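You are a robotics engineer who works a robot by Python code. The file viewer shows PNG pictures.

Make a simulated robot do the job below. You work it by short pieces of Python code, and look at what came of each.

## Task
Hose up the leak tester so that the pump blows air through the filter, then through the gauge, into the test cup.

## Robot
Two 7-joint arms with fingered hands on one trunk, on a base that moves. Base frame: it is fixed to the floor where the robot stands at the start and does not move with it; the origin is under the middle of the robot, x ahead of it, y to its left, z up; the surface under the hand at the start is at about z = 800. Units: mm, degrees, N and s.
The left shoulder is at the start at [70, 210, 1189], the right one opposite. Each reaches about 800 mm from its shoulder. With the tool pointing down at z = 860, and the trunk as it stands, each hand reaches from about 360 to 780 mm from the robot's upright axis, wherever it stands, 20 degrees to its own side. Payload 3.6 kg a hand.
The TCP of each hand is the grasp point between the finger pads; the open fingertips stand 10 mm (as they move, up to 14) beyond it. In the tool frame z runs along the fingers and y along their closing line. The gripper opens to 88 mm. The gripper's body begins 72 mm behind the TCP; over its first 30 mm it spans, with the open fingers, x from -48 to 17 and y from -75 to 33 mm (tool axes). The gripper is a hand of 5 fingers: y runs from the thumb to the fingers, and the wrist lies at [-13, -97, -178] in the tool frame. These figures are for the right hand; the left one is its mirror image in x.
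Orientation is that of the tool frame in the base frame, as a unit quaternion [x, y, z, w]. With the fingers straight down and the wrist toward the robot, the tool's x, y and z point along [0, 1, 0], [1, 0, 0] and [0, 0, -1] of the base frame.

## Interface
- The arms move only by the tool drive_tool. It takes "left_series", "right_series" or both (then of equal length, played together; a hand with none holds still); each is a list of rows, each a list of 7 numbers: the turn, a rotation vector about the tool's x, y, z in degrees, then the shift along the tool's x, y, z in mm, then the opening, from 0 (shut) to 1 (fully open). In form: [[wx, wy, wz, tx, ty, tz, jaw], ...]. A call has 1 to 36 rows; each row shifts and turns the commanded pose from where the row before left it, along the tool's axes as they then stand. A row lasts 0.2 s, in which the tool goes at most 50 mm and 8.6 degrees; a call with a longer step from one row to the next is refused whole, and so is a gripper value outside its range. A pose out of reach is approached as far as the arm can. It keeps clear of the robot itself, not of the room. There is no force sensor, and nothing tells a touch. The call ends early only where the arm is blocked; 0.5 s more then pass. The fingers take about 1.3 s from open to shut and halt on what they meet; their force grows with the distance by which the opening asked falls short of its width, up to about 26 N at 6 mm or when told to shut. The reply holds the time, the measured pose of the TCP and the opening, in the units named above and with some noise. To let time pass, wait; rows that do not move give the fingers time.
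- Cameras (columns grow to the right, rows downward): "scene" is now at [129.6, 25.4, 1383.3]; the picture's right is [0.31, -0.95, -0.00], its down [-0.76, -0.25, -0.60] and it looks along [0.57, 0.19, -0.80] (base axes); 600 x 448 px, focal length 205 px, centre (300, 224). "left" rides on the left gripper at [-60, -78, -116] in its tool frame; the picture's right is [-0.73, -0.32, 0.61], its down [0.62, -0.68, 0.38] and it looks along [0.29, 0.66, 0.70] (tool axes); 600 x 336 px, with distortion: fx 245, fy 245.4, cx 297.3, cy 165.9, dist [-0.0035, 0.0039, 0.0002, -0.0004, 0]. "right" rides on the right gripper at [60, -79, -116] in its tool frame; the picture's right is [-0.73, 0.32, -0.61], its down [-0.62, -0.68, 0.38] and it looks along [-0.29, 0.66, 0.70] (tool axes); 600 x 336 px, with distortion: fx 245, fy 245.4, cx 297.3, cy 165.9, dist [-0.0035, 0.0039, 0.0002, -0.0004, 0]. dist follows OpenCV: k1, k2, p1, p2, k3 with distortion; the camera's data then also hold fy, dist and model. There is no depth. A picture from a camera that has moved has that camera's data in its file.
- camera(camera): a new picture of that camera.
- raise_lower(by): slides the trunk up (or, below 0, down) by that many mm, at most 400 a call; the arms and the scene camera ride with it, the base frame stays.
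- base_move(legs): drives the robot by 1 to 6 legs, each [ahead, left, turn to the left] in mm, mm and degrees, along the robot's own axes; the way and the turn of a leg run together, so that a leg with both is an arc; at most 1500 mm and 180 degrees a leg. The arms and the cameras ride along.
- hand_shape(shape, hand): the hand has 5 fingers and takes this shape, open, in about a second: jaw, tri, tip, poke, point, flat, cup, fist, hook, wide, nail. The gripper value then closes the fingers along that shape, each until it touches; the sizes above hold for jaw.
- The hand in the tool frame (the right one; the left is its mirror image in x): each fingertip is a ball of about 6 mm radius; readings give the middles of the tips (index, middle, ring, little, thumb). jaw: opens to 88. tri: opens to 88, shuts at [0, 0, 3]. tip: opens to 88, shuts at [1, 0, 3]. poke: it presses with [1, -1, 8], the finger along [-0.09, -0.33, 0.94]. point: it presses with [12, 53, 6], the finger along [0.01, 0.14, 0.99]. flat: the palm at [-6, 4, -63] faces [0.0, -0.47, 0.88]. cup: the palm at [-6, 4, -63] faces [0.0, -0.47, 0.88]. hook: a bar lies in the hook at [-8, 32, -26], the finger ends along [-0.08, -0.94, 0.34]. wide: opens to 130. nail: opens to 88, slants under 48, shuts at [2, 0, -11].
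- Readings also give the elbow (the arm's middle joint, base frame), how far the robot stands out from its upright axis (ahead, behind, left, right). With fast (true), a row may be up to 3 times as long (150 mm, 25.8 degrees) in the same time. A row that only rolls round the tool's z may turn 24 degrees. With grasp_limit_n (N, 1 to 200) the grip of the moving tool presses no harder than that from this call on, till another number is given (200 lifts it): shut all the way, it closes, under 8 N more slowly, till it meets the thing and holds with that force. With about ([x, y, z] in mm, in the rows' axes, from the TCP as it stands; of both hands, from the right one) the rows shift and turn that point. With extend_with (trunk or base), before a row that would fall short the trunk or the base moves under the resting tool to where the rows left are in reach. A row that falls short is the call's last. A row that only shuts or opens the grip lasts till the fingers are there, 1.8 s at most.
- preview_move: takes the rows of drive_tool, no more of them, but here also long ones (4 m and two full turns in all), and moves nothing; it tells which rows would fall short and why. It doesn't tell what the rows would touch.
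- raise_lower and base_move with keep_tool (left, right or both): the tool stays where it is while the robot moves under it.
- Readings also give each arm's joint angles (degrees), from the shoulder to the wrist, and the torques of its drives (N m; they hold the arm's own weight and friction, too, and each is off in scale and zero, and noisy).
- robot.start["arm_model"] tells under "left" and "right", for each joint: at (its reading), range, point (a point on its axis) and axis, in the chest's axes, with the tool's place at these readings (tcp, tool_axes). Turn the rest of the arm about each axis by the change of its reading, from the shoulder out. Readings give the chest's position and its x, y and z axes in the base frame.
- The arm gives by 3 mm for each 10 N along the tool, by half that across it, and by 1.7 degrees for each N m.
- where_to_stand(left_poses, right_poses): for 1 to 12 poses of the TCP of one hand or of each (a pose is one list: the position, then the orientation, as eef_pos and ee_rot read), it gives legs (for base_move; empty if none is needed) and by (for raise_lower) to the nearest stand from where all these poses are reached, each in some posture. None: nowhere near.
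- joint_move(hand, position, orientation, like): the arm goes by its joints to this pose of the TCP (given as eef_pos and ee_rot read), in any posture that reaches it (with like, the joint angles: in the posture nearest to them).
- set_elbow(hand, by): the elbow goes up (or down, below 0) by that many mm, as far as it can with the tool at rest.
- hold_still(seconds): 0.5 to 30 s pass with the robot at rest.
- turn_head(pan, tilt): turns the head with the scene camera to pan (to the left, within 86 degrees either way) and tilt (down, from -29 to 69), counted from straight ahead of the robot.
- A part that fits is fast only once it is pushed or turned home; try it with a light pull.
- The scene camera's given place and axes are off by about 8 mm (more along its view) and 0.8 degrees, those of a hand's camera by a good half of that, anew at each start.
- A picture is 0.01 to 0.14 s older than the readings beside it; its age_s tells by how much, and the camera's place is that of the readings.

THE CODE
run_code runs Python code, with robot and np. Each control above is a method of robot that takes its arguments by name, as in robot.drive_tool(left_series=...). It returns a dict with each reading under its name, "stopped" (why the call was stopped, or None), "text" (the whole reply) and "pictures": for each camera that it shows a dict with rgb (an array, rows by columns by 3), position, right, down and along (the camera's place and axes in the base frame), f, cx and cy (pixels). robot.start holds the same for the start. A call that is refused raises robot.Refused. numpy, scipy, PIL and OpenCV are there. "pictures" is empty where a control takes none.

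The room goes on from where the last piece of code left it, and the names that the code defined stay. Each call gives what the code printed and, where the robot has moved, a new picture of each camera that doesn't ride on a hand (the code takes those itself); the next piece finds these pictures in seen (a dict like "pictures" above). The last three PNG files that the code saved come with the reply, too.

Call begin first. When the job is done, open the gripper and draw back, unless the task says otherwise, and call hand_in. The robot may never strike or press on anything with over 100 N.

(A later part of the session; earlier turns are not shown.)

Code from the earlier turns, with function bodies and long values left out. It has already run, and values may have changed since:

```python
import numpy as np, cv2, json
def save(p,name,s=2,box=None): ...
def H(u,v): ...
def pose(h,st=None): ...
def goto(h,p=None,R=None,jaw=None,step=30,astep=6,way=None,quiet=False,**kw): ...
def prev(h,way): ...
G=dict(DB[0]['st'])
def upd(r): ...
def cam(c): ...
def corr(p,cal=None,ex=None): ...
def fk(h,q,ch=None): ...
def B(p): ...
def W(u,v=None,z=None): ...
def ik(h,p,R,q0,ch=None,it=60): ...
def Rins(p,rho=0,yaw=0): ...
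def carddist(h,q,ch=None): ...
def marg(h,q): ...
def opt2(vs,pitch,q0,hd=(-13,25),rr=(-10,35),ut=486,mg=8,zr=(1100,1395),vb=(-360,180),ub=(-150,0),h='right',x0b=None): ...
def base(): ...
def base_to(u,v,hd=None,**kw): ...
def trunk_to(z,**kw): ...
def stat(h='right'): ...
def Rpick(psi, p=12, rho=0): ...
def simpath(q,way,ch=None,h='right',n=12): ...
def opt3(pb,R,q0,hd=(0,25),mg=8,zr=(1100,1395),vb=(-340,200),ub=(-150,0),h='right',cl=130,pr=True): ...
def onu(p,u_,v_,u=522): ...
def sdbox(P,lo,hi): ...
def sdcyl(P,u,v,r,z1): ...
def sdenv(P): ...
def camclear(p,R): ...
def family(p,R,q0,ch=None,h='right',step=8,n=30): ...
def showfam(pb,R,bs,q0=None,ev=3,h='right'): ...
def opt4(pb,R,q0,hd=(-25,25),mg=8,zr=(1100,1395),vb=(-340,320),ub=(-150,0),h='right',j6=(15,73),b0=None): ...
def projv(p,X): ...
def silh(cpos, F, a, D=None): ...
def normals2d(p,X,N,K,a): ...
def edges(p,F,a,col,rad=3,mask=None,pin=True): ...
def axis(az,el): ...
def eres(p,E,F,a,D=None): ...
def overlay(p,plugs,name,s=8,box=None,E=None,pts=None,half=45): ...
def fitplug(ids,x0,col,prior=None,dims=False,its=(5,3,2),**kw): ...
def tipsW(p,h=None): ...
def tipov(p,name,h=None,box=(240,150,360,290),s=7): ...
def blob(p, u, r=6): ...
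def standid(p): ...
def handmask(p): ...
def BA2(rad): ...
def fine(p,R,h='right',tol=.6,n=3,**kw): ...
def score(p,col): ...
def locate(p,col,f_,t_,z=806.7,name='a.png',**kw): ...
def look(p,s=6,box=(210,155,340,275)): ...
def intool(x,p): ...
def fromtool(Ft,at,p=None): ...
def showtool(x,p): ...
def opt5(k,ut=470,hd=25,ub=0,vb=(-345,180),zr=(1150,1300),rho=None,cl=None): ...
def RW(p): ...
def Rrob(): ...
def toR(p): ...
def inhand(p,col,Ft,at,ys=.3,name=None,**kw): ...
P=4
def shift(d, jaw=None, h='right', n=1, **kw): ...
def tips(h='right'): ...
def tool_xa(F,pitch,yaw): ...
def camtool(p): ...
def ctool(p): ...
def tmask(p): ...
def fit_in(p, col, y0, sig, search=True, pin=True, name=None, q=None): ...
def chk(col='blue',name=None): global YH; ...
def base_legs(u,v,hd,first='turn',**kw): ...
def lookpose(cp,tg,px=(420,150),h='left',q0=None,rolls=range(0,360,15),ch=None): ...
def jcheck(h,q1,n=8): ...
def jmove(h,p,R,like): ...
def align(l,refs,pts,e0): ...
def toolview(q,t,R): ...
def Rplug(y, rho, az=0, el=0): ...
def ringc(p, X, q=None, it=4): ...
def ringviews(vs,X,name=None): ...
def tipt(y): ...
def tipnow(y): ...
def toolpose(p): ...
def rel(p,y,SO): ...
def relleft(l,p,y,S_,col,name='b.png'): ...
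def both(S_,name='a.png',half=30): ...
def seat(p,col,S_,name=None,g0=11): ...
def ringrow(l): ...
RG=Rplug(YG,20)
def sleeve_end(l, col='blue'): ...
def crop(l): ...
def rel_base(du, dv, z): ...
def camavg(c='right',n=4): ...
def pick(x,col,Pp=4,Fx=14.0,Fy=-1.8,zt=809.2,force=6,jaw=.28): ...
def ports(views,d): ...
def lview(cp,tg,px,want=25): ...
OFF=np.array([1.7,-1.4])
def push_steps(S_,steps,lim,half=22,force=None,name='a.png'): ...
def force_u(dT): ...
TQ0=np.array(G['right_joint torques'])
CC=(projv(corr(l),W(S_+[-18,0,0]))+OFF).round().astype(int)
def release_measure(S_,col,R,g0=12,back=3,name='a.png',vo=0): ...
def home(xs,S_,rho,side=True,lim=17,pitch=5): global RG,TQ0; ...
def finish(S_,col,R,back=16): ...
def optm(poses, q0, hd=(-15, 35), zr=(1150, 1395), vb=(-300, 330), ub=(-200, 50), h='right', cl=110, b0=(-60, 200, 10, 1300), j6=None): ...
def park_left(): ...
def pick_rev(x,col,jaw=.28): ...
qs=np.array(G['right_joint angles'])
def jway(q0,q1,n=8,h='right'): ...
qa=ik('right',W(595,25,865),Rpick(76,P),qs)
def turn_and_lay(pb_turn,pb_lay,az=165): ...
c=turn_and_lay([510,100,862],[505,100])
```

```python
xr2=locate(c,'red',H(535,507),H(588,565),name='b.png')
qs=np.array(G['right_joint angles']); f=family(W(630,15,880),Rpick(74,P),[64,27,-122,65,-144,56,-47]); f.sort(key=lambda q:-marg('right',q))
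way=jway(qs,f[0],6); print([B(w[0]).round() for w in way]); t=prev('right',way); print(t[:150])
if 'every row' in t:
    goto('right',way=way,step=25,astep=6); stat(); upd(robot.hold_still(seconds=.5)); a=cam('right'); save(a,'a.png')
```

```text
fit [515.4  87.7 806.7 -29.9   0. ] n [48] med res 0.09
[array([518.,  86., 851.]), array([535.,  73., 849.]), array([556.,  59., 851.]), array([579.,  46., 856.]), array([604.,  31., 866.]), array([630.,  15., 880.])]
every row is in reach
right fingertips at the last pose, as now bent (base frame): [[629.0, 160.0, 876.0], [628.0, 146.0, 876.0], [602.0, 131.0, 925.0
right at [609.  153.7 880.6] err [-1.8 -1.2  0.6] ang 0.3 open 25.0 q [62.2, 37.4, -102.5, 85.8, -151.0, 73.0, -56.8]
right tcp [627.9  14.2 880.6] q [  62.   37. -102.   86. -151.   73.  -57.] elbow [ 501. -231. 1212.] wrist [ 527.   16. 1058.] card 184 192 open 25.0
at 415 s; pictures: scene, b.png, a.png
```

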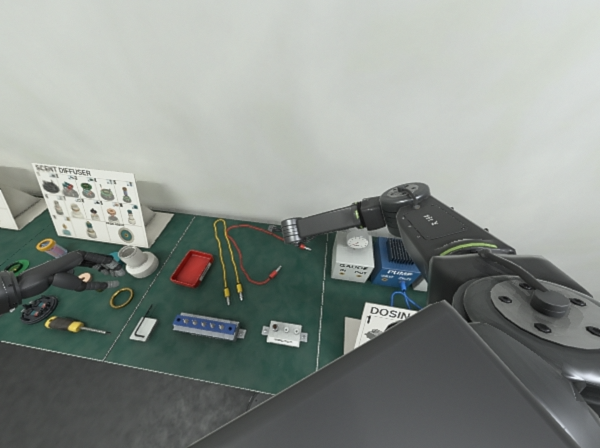

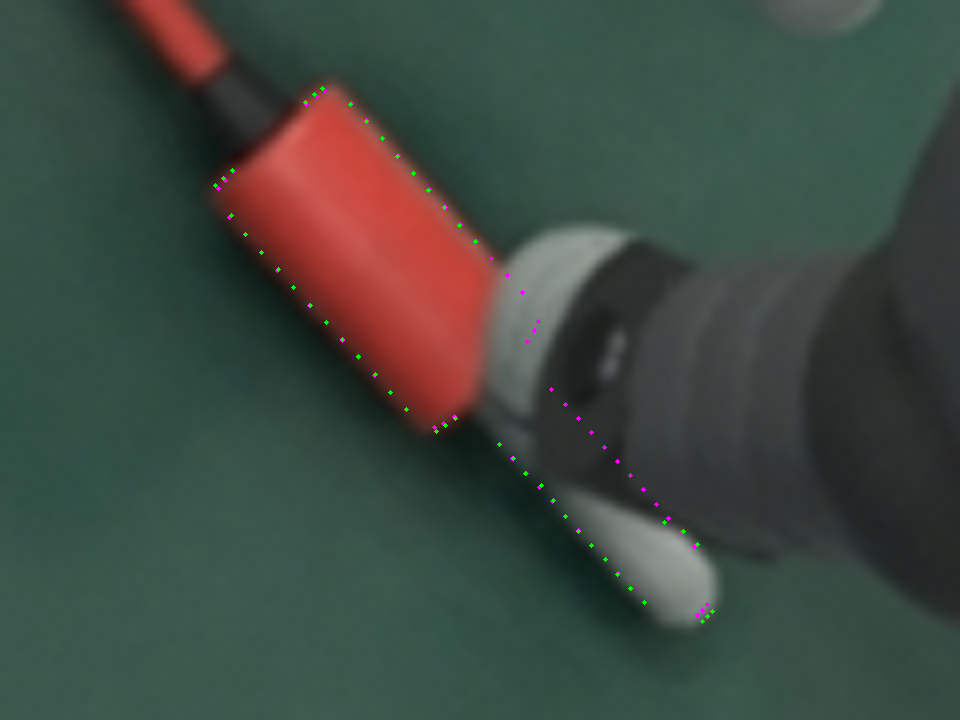

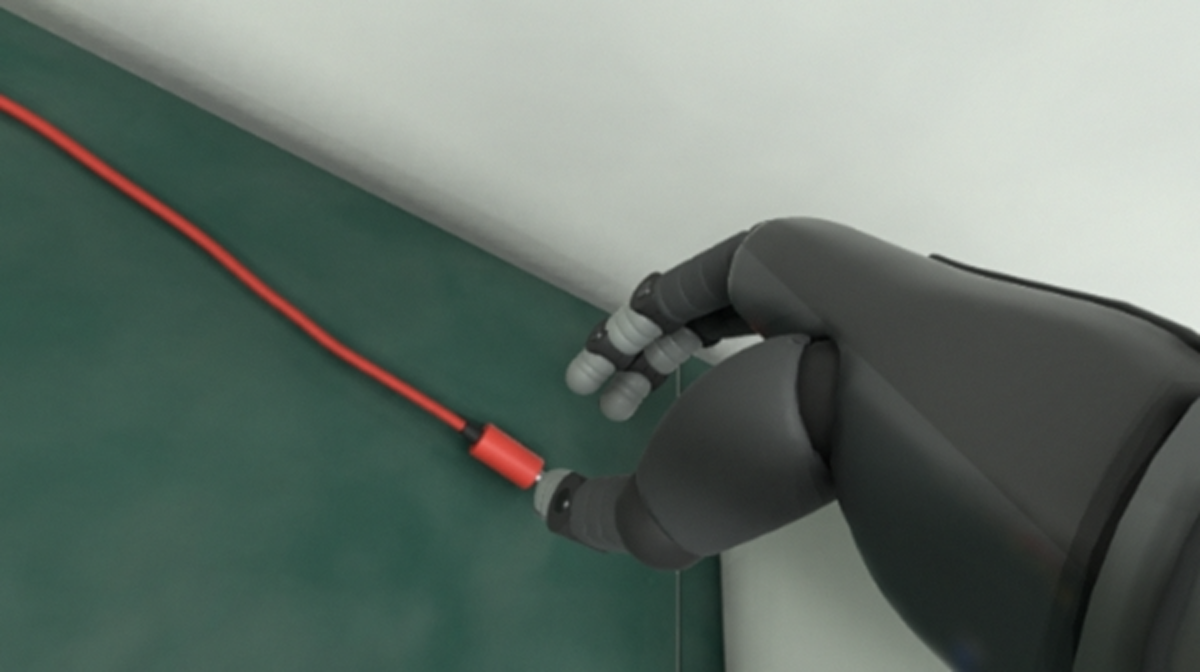

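```python
x_,ok=optm([([503,95,809],Rpick(-30,P))],[[55,35,-130,55,-80,64,5]],b0=(20,170,33,1395),hd=(20,38))
x_,ok=optm([([503,95,809],Rpick(-30,P)),([470,-150,850],Rins(P,10))],[[55,35,-130,55,-80,64,5],[55,65,-129,98,-146,63,12]],b0=(30,160,33,1395),hd=(20,38),cl=100)
for bs in[(30,160,35,1395)]:
    showfam([503,95,809],Rpick(-30,P),bs,q0=[55,35,-130,55,-80,64,5],ev=2); showfam([470,-150,850],Rins(P,10),bs,q0=[55,65,-129,98,-146,63,12],ev=2)
```

```text
ok marg 17 base [ -42.  229.   38. 1395.] [array([  57.,   36., -130.,   47.,  -78.,   64.,   -4.])]
ok marg 17 base [  50.  167.   38. 1395.] [array([  59.,   34., -130.,   68.,  -86.,   64.,   19.]), array([  48.,   78., -130.,   99., -144.,   46.,   14.])]
base (30, 160, 35, 1395) 9
    [  65.   23. -147.   60.  -69.   59.   11.] elbow [ 472.   86. 1252.] card 329
    [  62.   27. -136.   60.  -78.   64.   13.] elbow [ 471.   66. 1243.] card 313
    [  57.   30. -125.   60.  -87.   69.   13.] elbow [ 467.   47. 1232.] card 294
    [  53.   32. -114.   60.  -96.   74.   13.] elbow [ 460.   31. 1220.] card 274
    [  47.   34. -102.   60. -104.   79.   12.] elbow [ 450.   18. 1207.] card 253
base (30, 160, 35, 1395) 27
    [  62.   72. -142.   96. -138.   46.   11.] elbow [ 442. -159. 1324.] card 120
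    [  54.   75. -130.   96. -139.   48.    7.] elbow [ 430. -171. 1320.] card 117
    [  44.   77. -118.   96. -139.   50.    4.] elbow [ 421. -181. 1316.] card 114
    [  34.   77. -106.   96. -140.   52.    1.] elbow [ 412. -188. 1313.] card 112
    [  24.   78.  -94.   96. -141.   53.   -1.] elbow [ 404. -194. 1309.] card 109
    [  13.   78.  -82.   96. -141.   55.   -3.] elbow [ 396. -200. 1305.] card 107
    [   3.   77.  -70.   96. -142.   56.   -5.] elbow [ 387. -205. 1301.] card 104
    [  -7.   76.  -58.   97. -143.   58.   -8.] elbow [ 377. -211. 1296.] card 100
at 415 s; pictures: none, as the robot has not moved
```

```python
trunk_to(1395); goto('right',W(530,-40,970),Rpick(30,P,20),quiet=True); stat()
base_legs(32,155,35,first='move'); stat()
way=[(W(503,95,900),Rpick(-20,P,10)),(W(503,95,850),Rpick(-30,P))]
t=prev('right',way+[(W(503,95,809),Rpick(-30,P))]); print(t[:200])
if 'every row' in t:
    goto('right',way=way,quiet=True); stat(); upd(robot.hold_still(seconds=.5)); a=cam('right'); save(a,'a.png')
```

```text
chest [66.4, -66.9, 1394.3] None
right tcp [530.6 -41.  970.5] q [  79.   46. -119.  108. -120.   73.  -11.] elbow [ 519. -269. 1334.] wrist [ 491.  -29. 1170.] card 218 292 open 25.0
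base [ 29.7 151.6  34.8] None t 421.3
right tcp [512.9 210.8 970.2] q [  79.   46. -119.  108. -120.   74.  -11.] elbow [ 510.  -18. 1334.] wrist [ 474.  222. 1171.] card 342 334 open 25.0
every row is in reach
right fingertips at the last pose, as now bent (base frame): [[471.0, 185.0, 806.0], [458.0, 190.0, 806.0], [448.0, 219.0, 855.0], [439.0, 222.0, 860.0], [475.0, 224.0, 808.0]]
right tcp [504.7  97.  851. ] q [  63.   37. -122.   74.  -92.   74.   20.] elbow [ 489.   17. 1259.] wrist [ 531.  190. 1027.] card 299 297 open 25.0
at 425 s; pictures: scene, a.png
```

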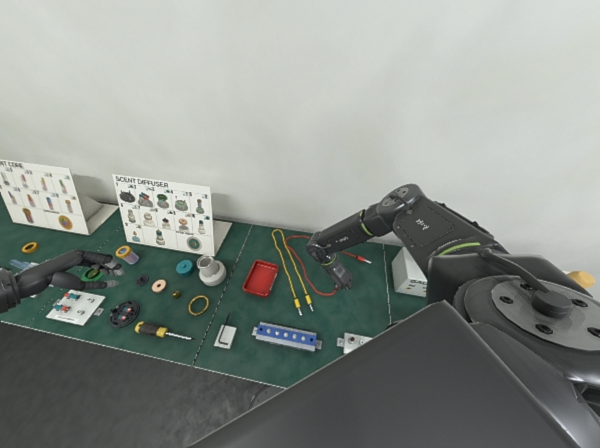

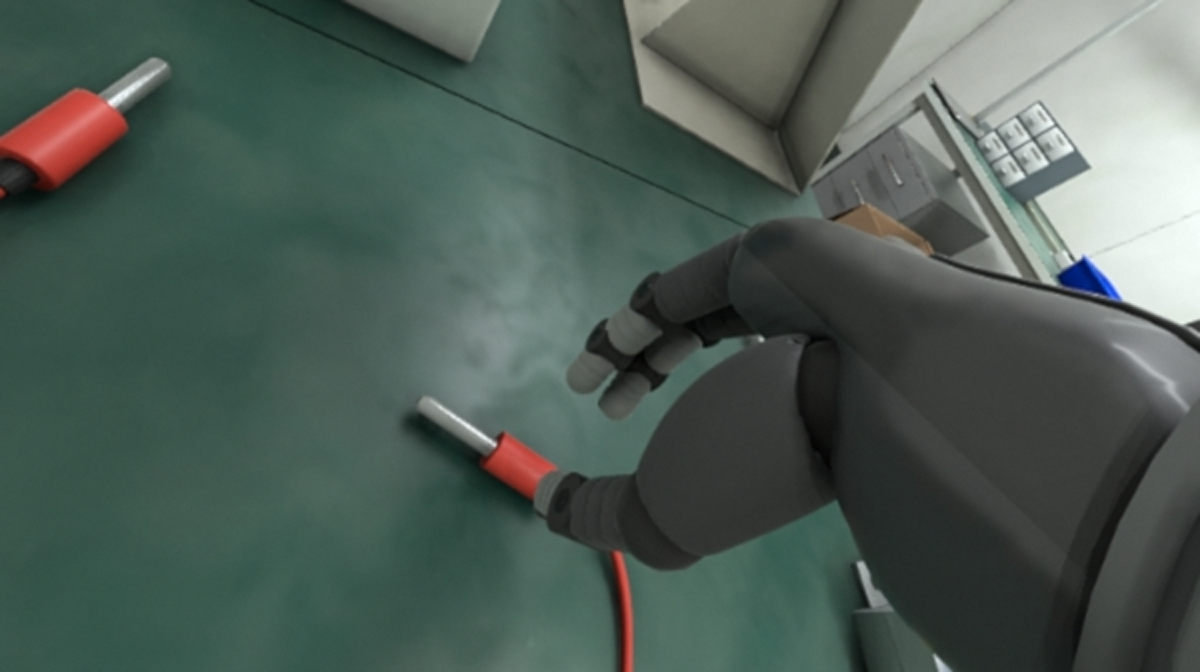

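```python
camavg=lambda c='right',n=1:{**cam(c),'sd':0}
x=locate(a,'red',H(494,448),H(420,401),name=None)
YH=pick(x,'red',Fy=-1.2)
```

```text
fit [511.6  90.9 806.7 -30.2  -0. ] n [39] med res 0.15
right tcp [499.5  98.6 815.5] q [  58.   32. -122.   65.  -91.   71.   17.] elbow [ 475.   33. 1233.] wrist [525. 191. 992.] card 288 286 open 25.0
sd 0
fit [513.8  89.4 806.7 -31.3   0. ] n [37] med res 0.12
F in tool [14.9 -1.3  9. ] yaw 0.9 tcp z 814.7
down [500.2  97.4 810.1] [ 9.9  2.8  2.8 -0.5 -0.1  0.4 -0.1] [ 9.2  2.   3.1  0.1  0.1 -0.2 -0.2]
8.6 [  8.5   7.7   3.1  -8.2   9.6   2.9  -0.2 -12.2   1.9]
F [13.9 -4.1  4.3] pitch 3.9 yaw -5.3 tip [43.7 -6.9  6.3] n 29 res 0.12
tcp z 810.0
F [14.3 -4.2  4.3] pitch 3.9 yaw -4.9 tip [44.1 -6.7  6.4] n 21 res 0.20
at 432 s; pictures: scene, a.png
```

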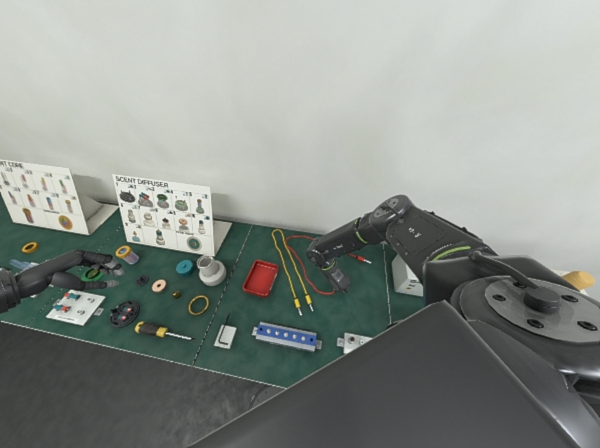

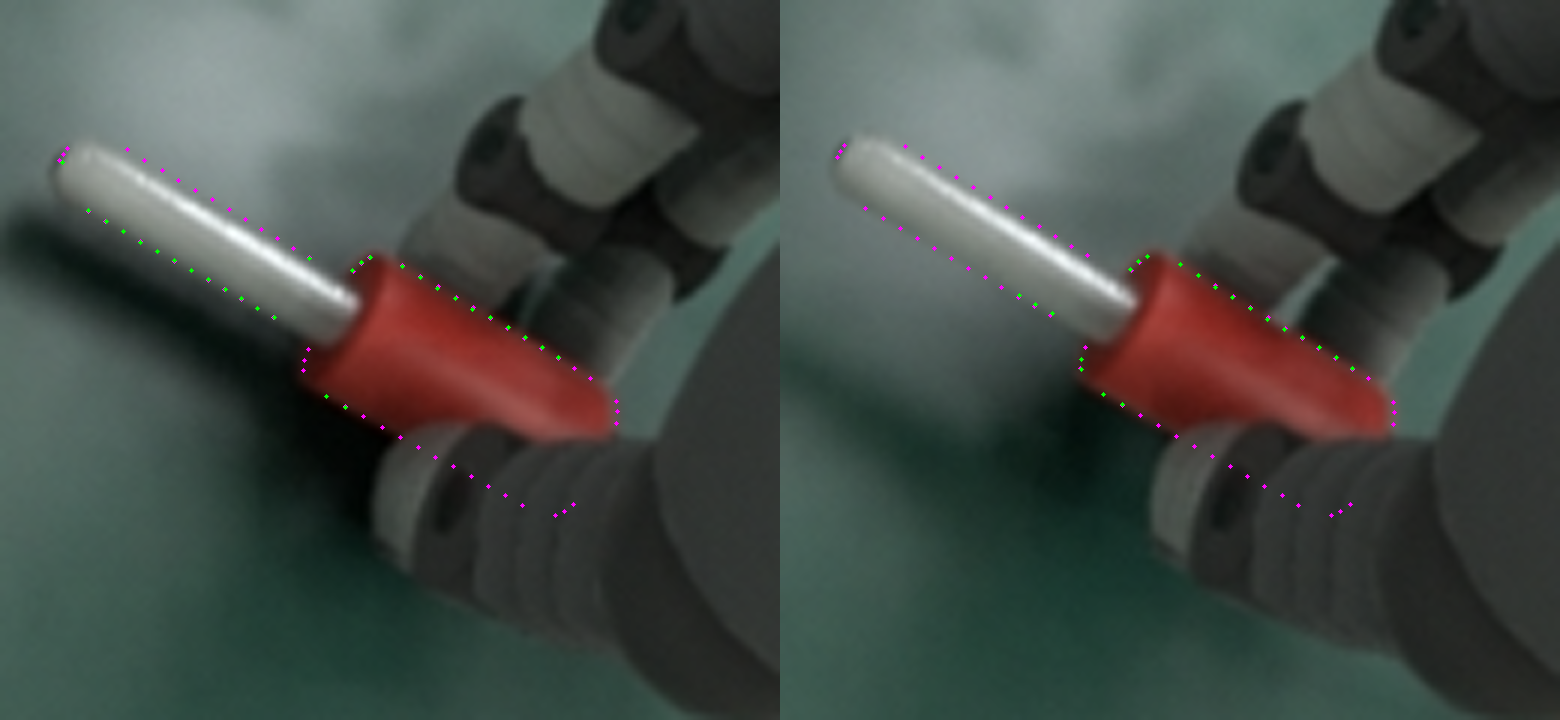

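```python
RI=Rplug(YH,10)
way=[(W(495,95,860),Rpick(-28,P,3)),(W(440,20,900),RI),(W(432,-70,925),RI),(W(434,-150,925),RI),(W(436,-200,935),RI),(W(452,-150,850),RI),(W(492,-150,850),RI)]
o_,ok=simpath(np.array(G['right_joint angles']),way); print(ok,[round(min(carddist('right',q))) for q in o_[11::12]]); t=prev('right',way); print(t[:200])
if 'every row' in t:
    goto('right',way=way[:2],step=15,astep=4,quiet=True); views=[]
    for w in way[2:5]:
        goto('right',*w,step=20,quiet=True); upd(robot.hold_still(seconds=.5)); stat(); views.append(cam('right'))
    overlay(corr(views[1]),[],'b.png',2,(0,0,600,336),pts=[W(520.5,v,849.4) for v in(-150,-211)])
    PO=ports(views,dict(gIN=-150,gOUT=-211))
    p,y,im=chk('red',name='c.png')
```

```text
True [298, 238, 176, 118, 96, 116, 144]
every row is in reach
right fingertips at the last pose, as now bent (base frame): [[520.0, -42.0, 844.0], [506.0, -46.0, 844.0], [489.0, -44.0, 903.0], [479.0, -45.0, 906.0], [510.0, -22.0, 848.0]]
right tcp [432.  -69.4 924.7] q [  61.   80. -125.  121. -136.   70.   14.] elbow [ 429. -188. 1343.] wrist [ 414.   -4. 1116.] card 171 284 open 7.5
right tcp [ 435.  -149.5  924.3] q [  58.   91. -126.  117. -140.   60.    5.] elbow [ 391. -227. 1370.] wrist [ 415.  -85. 1115.] card 116 303 open 7.4
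right tcp [ 436.2 -199.5  933.4] q [  56.   98. -126.  114. -140.   55.   -3.] elbow [ 365. -245. 1391.] wrist [ 418. -134. 1125.] card 95 321 open 7.4
gIN [ 520.9 -151.5  851.5] [0.6 0.8 0.6] gIN on z [ 520.7 -152.4  521.4 -152.8  521.5 -151. ]
gOUT [ 520.8 -211.2  851.4] [0.5 0.3 0.4] gOUT on z [ 520.6 -212.9  521.2 -212.7  521.5 -211.6]
t 440.9 open 7.4 [  6.9   8.6   4.   -7.1   9.6   3.3  -0.6 -12.7   1.2] F [14.4 -4.3  4.4] pitch 3.8 yaw -4.6 tip [44.3 -6.7  6.4] n 46 res 0.13
at 441 s; pictures: scene, b.png, a.png, c.png
```

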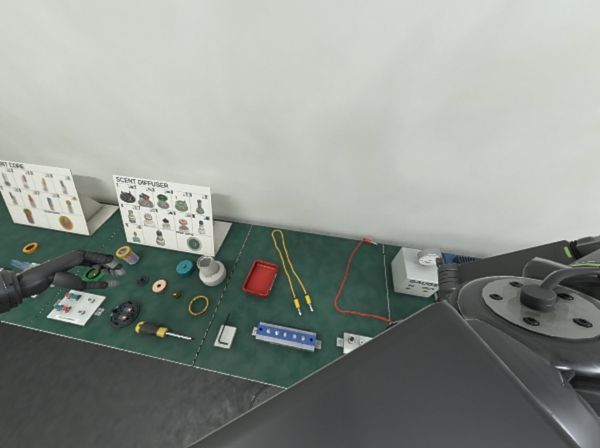

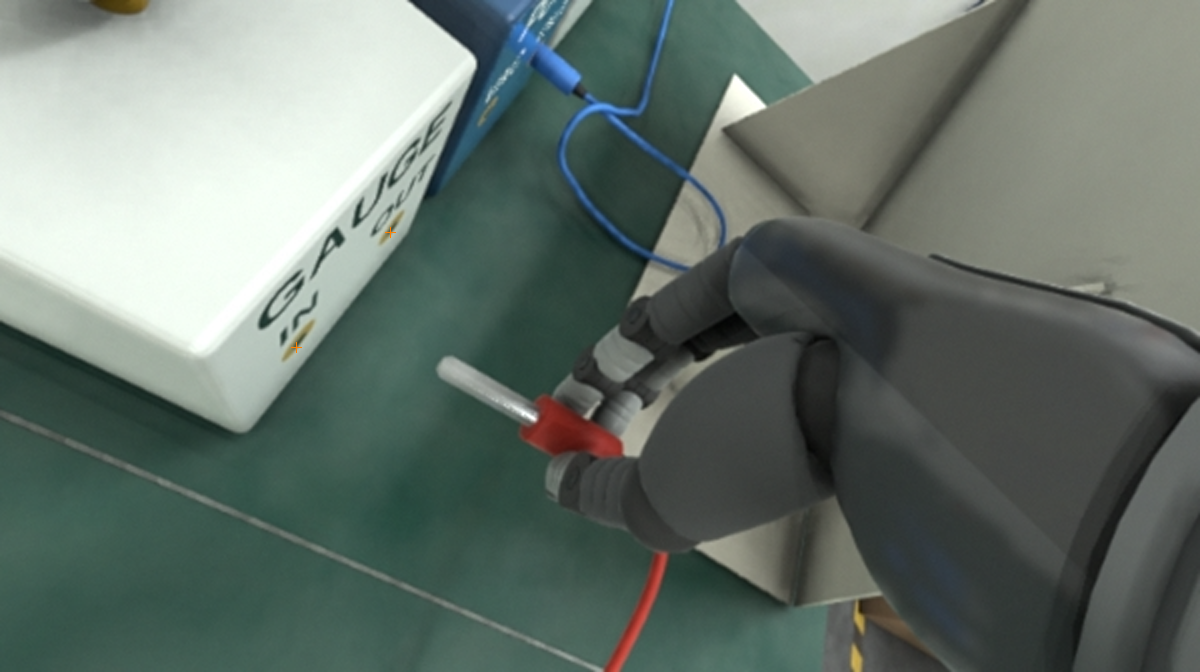

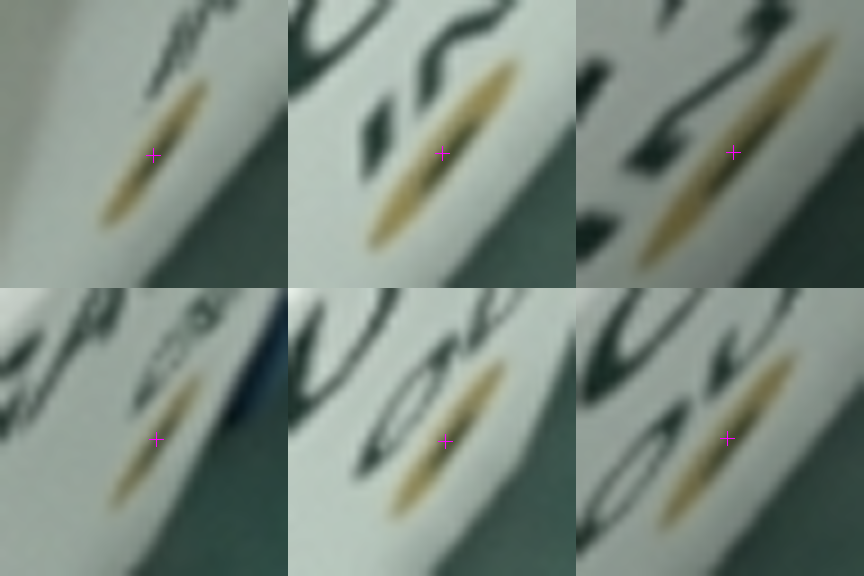

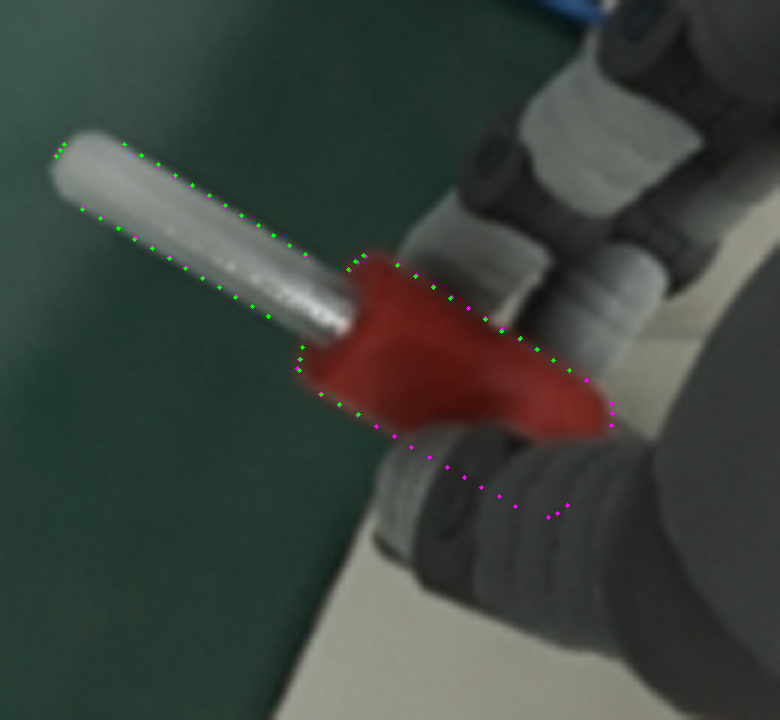

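```python
def approach(SO,col,rho):
    global YH,RI
    p,y,im=chk(col); YH=y.copy(); RI=Rplug(YH,rho)
    goto('right',way=[(W(SO+[-27,0,70])-RI@tipt(YH),RI),(W(SO+[-27,0,0])-RI@tipt(YH),RI)],step=20,quiet=True); upd(robot.hold_still(seconds=.5)); stat()
SO=np.array([521,-151.8,849.8]); approach(SO,'red',10)
print(lview([370,190,1040],SO,(450,170)))
l=cam('left'); save(l,'a.png'); p,y,im=chk('red'); save(p,'c.png'); d,S_=rel(p,y,SO); dl=relleft(l,p,y,S_,'red')
```

```text
t 440.9 open 7.4 [  6.9   8.6   4.   -7.1   9.6   3.3  -0.6 -12.7   1.2] F [14.4 -4.3  4.4] pitch 3.8 yaw -4.6 tip [44.2 -6.7  6.4] n 47 res 0.15
right tcp [ 448.  -154.4  850.5] q [  49.   77. -126.  100. -139.   50.   11.] elbow [ 427. -185. 1320.] wrist [ 429.  -91. 1043.] card 103 262 open 6.1
20 clear 232 [461.  133.3 932.1] every row is in reach
left fingertips at the last pose, as n
left tcp [463.  133.8 932.3] q [ 25.  -5. -69.  61.  80. -23. -11.] elbow [ 116.  399. 1125.] wrist [ 367.  284. 1027.] card 456 613 open 7.4
True
t 448.6 open 6.2 [  8.2   8.1   4.2  -7.1   9.6   3.3   0.2 -13.    2.7] F [14.6 -4.5  4.7] pitch 3.7 yaw -4.4 tip [44.5 -6.8  6.6] n 43 res 0.10
socket [ 520.9 -152.2  849.8] tip [ 494.3 -153.5  848.9] d [26.6  1.3  0.9] axis az -0.3 el 0.3
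left: off [-0.3 -1.7] plug higher than thought by 0.7, ahead by -0.2 34
at 449 s; pictures: scene, a.png, c.png, b.png
```

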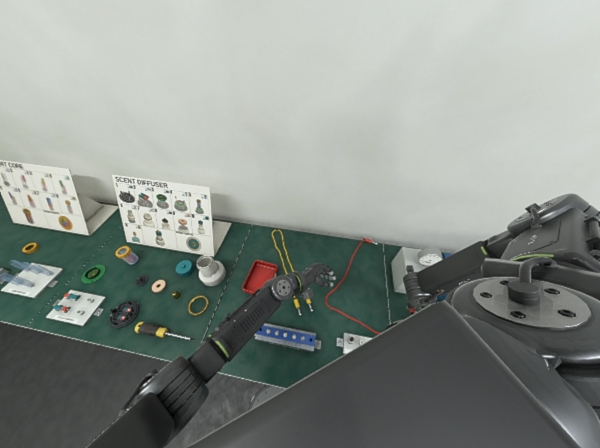

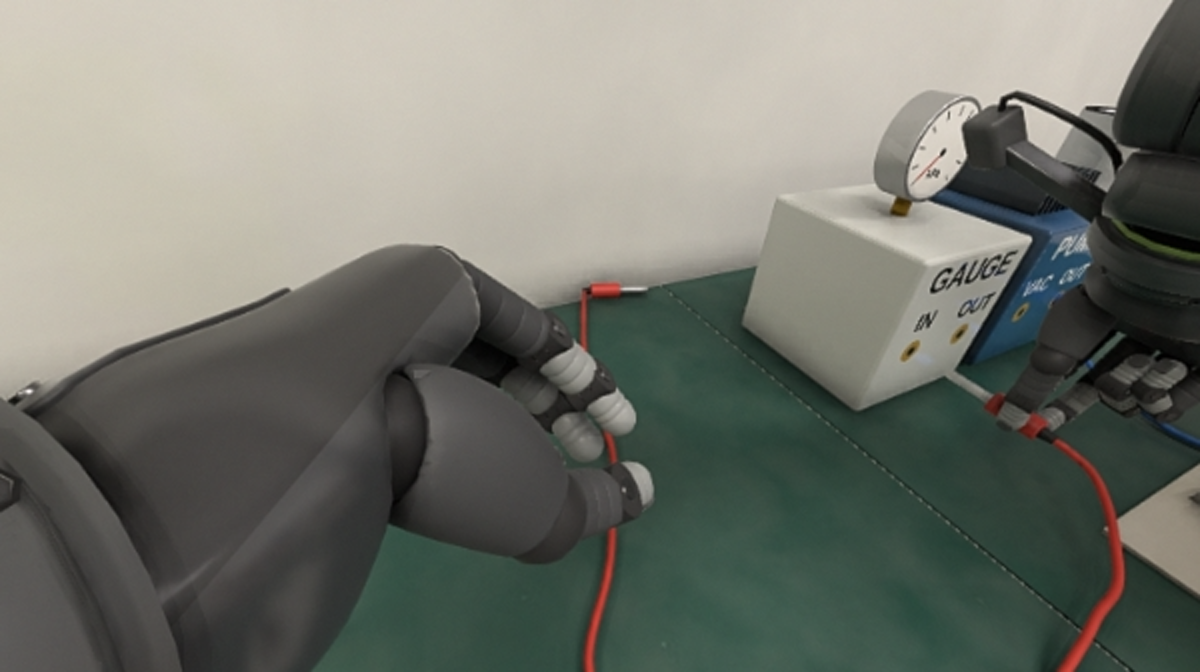

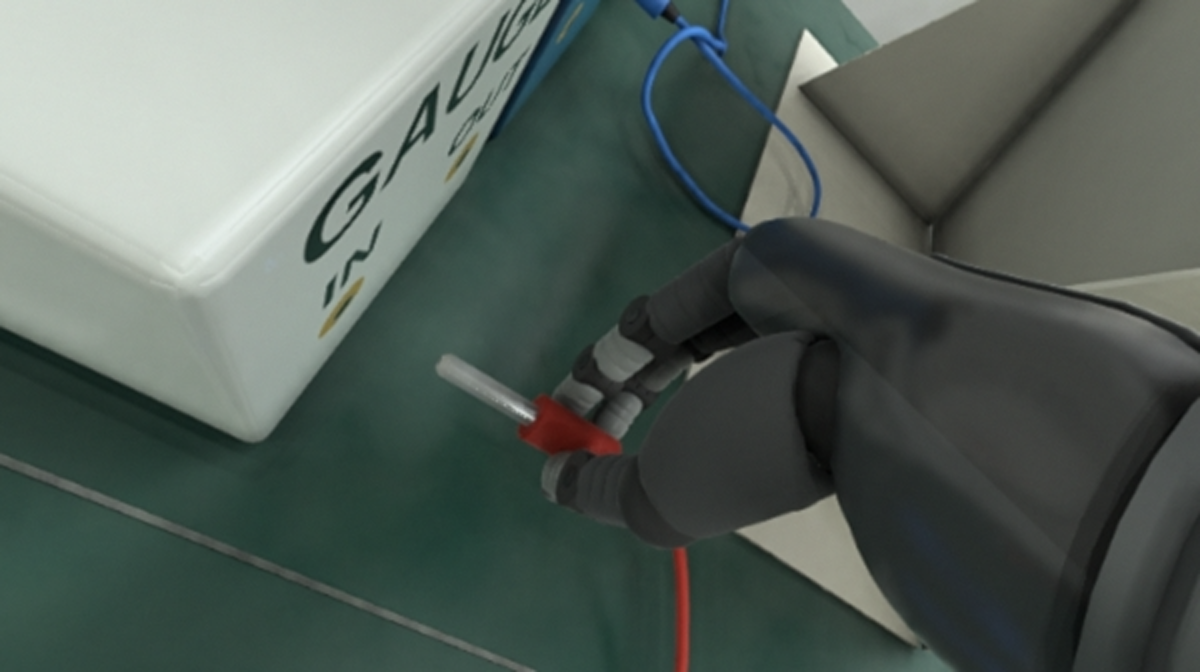

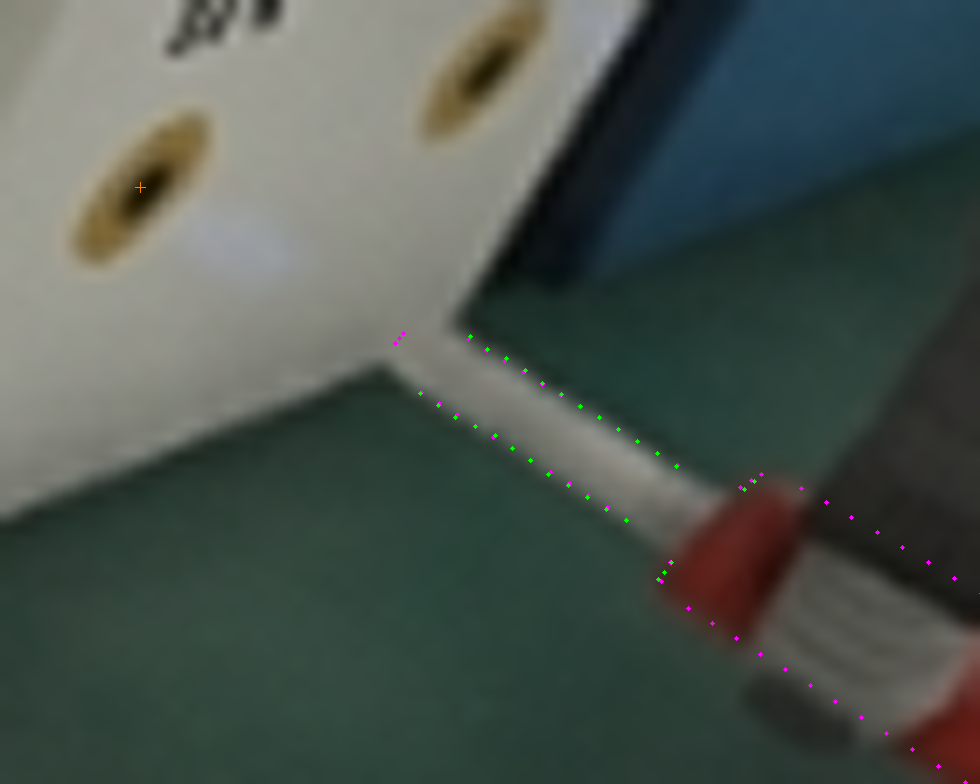

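```python
def goin(d,dl,S_,l,rho,gap=4):
    global TQ0,CC,OFF
    q=corr(l); OFF=ringc(l,W(S_))-projv(q,W(S_)); CC=(projv(q,W(S_+[-18,0,0]))+OFF).round().astype(int)
    r_=np.radians(34-rho); shift([d[0]-gap,d[1]-dl*np.sin(r_),d[2]-dl*np.cos(r_)],n=4); upd(robot.hold_still(seconds=.5))
    TQ0=np.array(G['right_joint torques']); both(S_,'b.png',half=HALF)
HALF=32
goin(d,.7,S_,l,10)
Ff=push_steps(S_,[4,3,3,3],3.5,half=HALF)
```

```text
[ 475.1 -155.8  853.4] open 6.2 [  8.2   8.1   4.2  -7.1   9.6   3.3   0.2 -13.    2.7] F -0.2
[ 477.5 -155.8  853.5] open 6.2 [  8.2   8.1   4.2  -7.1   9.6   3.3   0.2 -13.    2.7] F 0.3
[ 481.2 -155.8  853.3] open 7.7 [  8.2   8.1   4.2  -8.1  10.2   3.4   0.9 -13.6   1.5] F 0.6
[ 484.3 -155.5  853.1] open 8.1 [  8.2   8.1   4.2  -8.1  10.2   3.4   0.9 -13.6   1.5] F 0.8
at 454 s; pictures: scene, b.png, a.png
```

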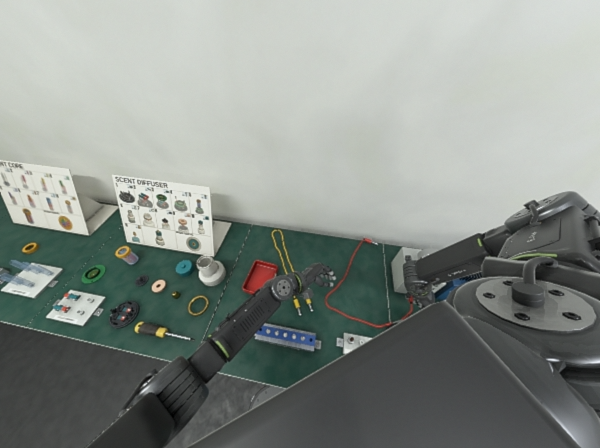

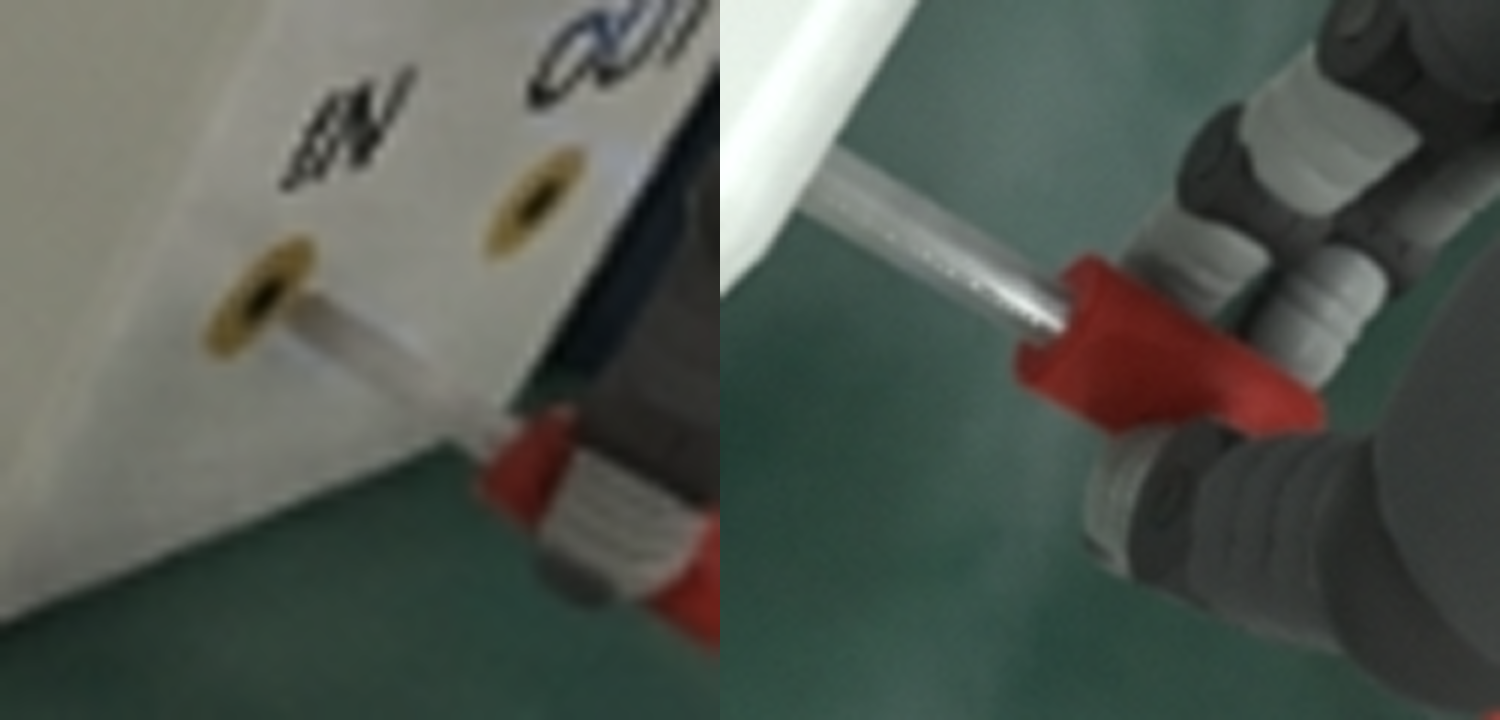

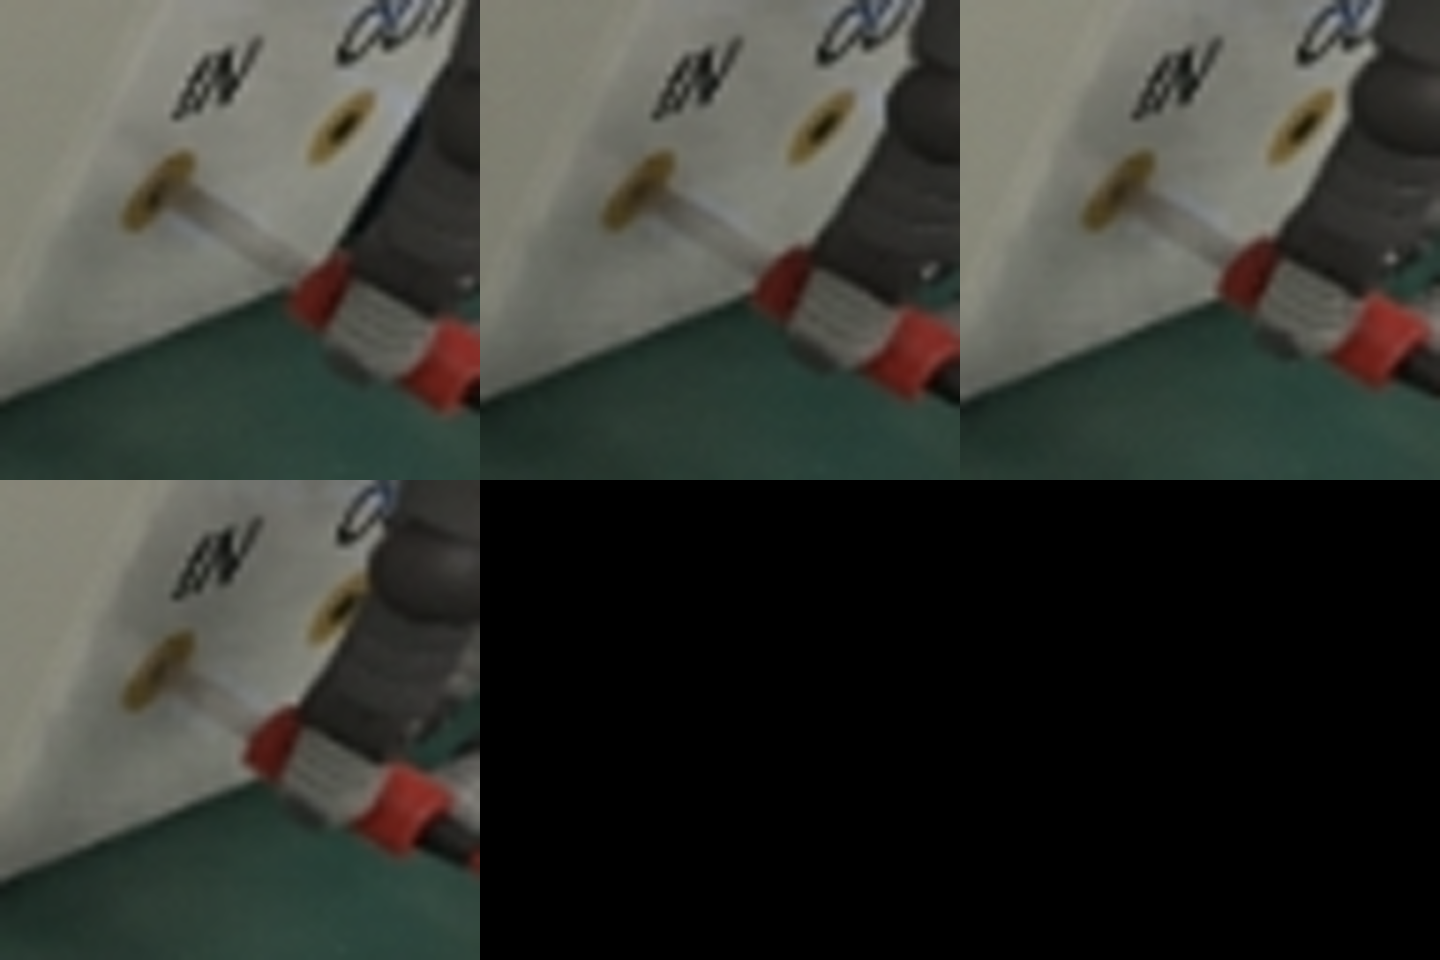

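```python
Ff=push_steps(S_,[4,4,3,2,2],6,half=HALF,force=10,name='b.png')
xs,p=release_measure(S_,'red',RI)
```

```text
[ 486.6 -155.1  853.3] open 6.8 [  8.2   8.1   4.2  -6.7   9.3   3.1  -0.1 -12.2   3.3] F 4.0
[ 491.9 -155.8  852.8] open 6.7 [  8.2   8.1   4.2  -6.7   9.3   3.1  -0.5 -13.2   2.3] F 4.9
[ 494.3 -155.3  853.4] open 7.7 [  6.3   7.5   4.1  -6.7   9.3   3.1  -0.7 -12.5   2. ] F 4.5
[ 494.1 -155.8  852.9] open 7.8 [  6.3   7.5   4.1  -6.7   9.3   3.1  -0.9 -12.9   3.9] F 7.4
limit
right tcp [ 455.9 -161.2  887.7] q [  52.   85. -123.  106. -137.   54.    4.] elbow [ 412. -211. 1346.] wrist [ 439.  -96. 1078.] card 112 283 open 21.3
fit [ 508.8 -152.   849.8    0.5    0. ] n [36] med res 0.23
gap 12.100272417414033
at 461 s; pictures: scene, b.png, a.png
```

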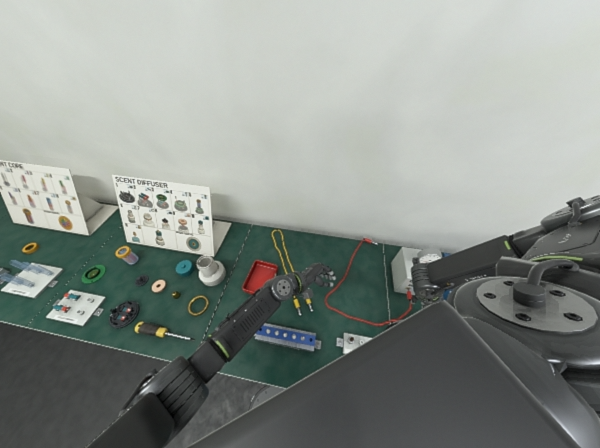

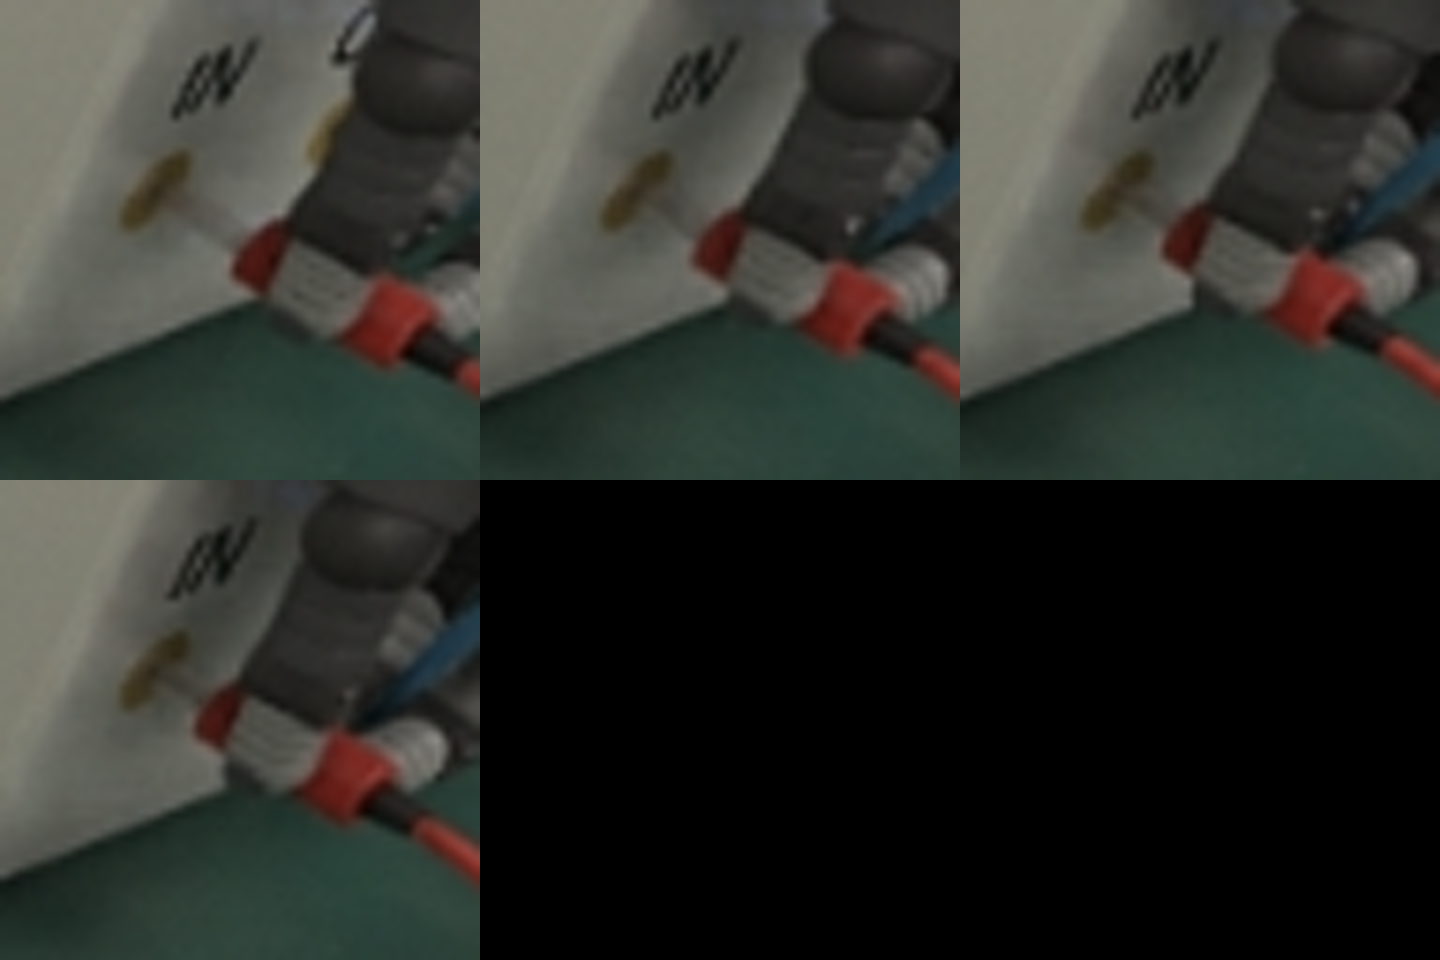

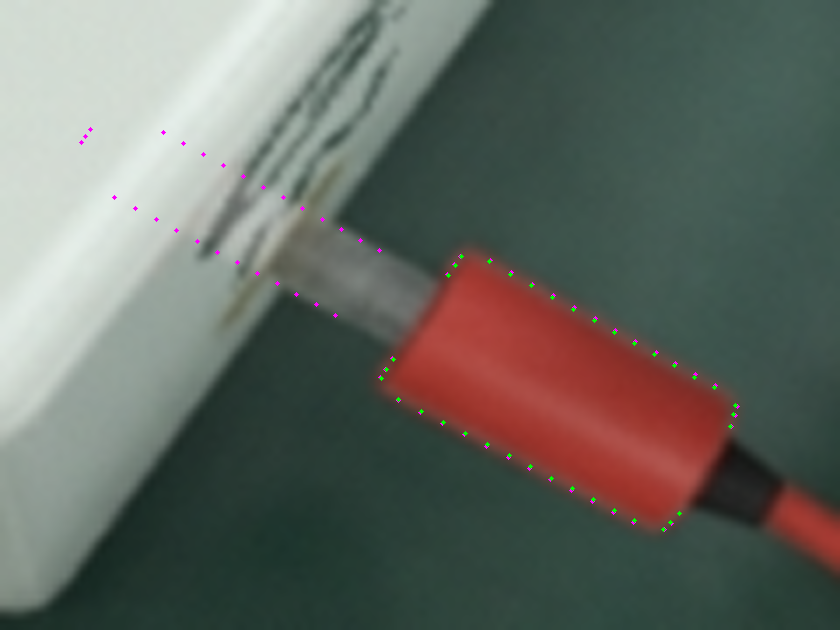

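```python
def home(xs,S_,rho,side=True,lim=17.5,pitch=5):
    global TQ0,RG
    RG=Rplug([0,0,0,pitch,0],rho)
    upd(robot.hand_shape(shape='tip',hand='right')); shift([0,0,0],jaw=.24)
    ub=xs[0]-27.5-6.5; Tg=W(ub,xs[1],S_[2])-RG@[0.3,-1.8,2.6]; o=W(8 if side else 0,0,0)
    goto('right',Tg+o+RG@[0,0,-30],RG,quiet=True); goto('right',Tg+o,RG,step=7,quiet=True)
    if side: shift([-8,0,0],n=3)
    upd(robot.hold_still(seconds=.5)); TQ0=np.array(G['right_joint torques']); print(B(pose('right')[0]),B(Tg)); stat()
    shift([0,0,0],jaw=0,n=2,grasp_limit_n=12); print(B(pose('right')[0]),G['right_opening'],tips())
    return push_steps(S_,[4,4,4,3,3,3,3,3,2,2,2,2],lim,half=HALF)
Ff=home(xs,S_,10,side=False)
```

```text
[ 473.8 -153.2  852.5] [ 474.2 -154.2  852. ]
right tcp [ 473.8 -153.2  852.5] q [  48.   77. -123.   99. -141.   51.    8.] elbow [ 428. -187. 1318.] wrist [ 445.  -90. 1042.] card 113 260 open 19.1
[ 473.9 -153.2  852.5] 0.2 [  0.7   6.4   4.3  -6.9  -3.1 -46.6  -0.1  -7.    3.2]
[ 475.3 -154.2  852.6] open 0.2 [  0.7   6.4   4.3  -7.5  -2.3 -48.5  -1.   -6.1   2.8] F 5.9
[ 477.3 -153.1  852.9] open 0.2 [  1.6   7.8   3.4  -7.5  -2.3 -48.5  -3.2  -6.8   2.8] F 10.7
[ 480.  -152.3  850.7] open 0.2 [  1.6   7.8   3.4  -7.5  -2.3 -48.5  -3.8  -5.5   1.7] F 16.2
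[ 481.7 -152.5  851.7] open 0.2 [  1.6   7.8   3.4  -7.5  -2.3 -48.5  -3.8  -5.5   1.7] F 19.4
limit
at 472 s; pictures: scene, a.png
```

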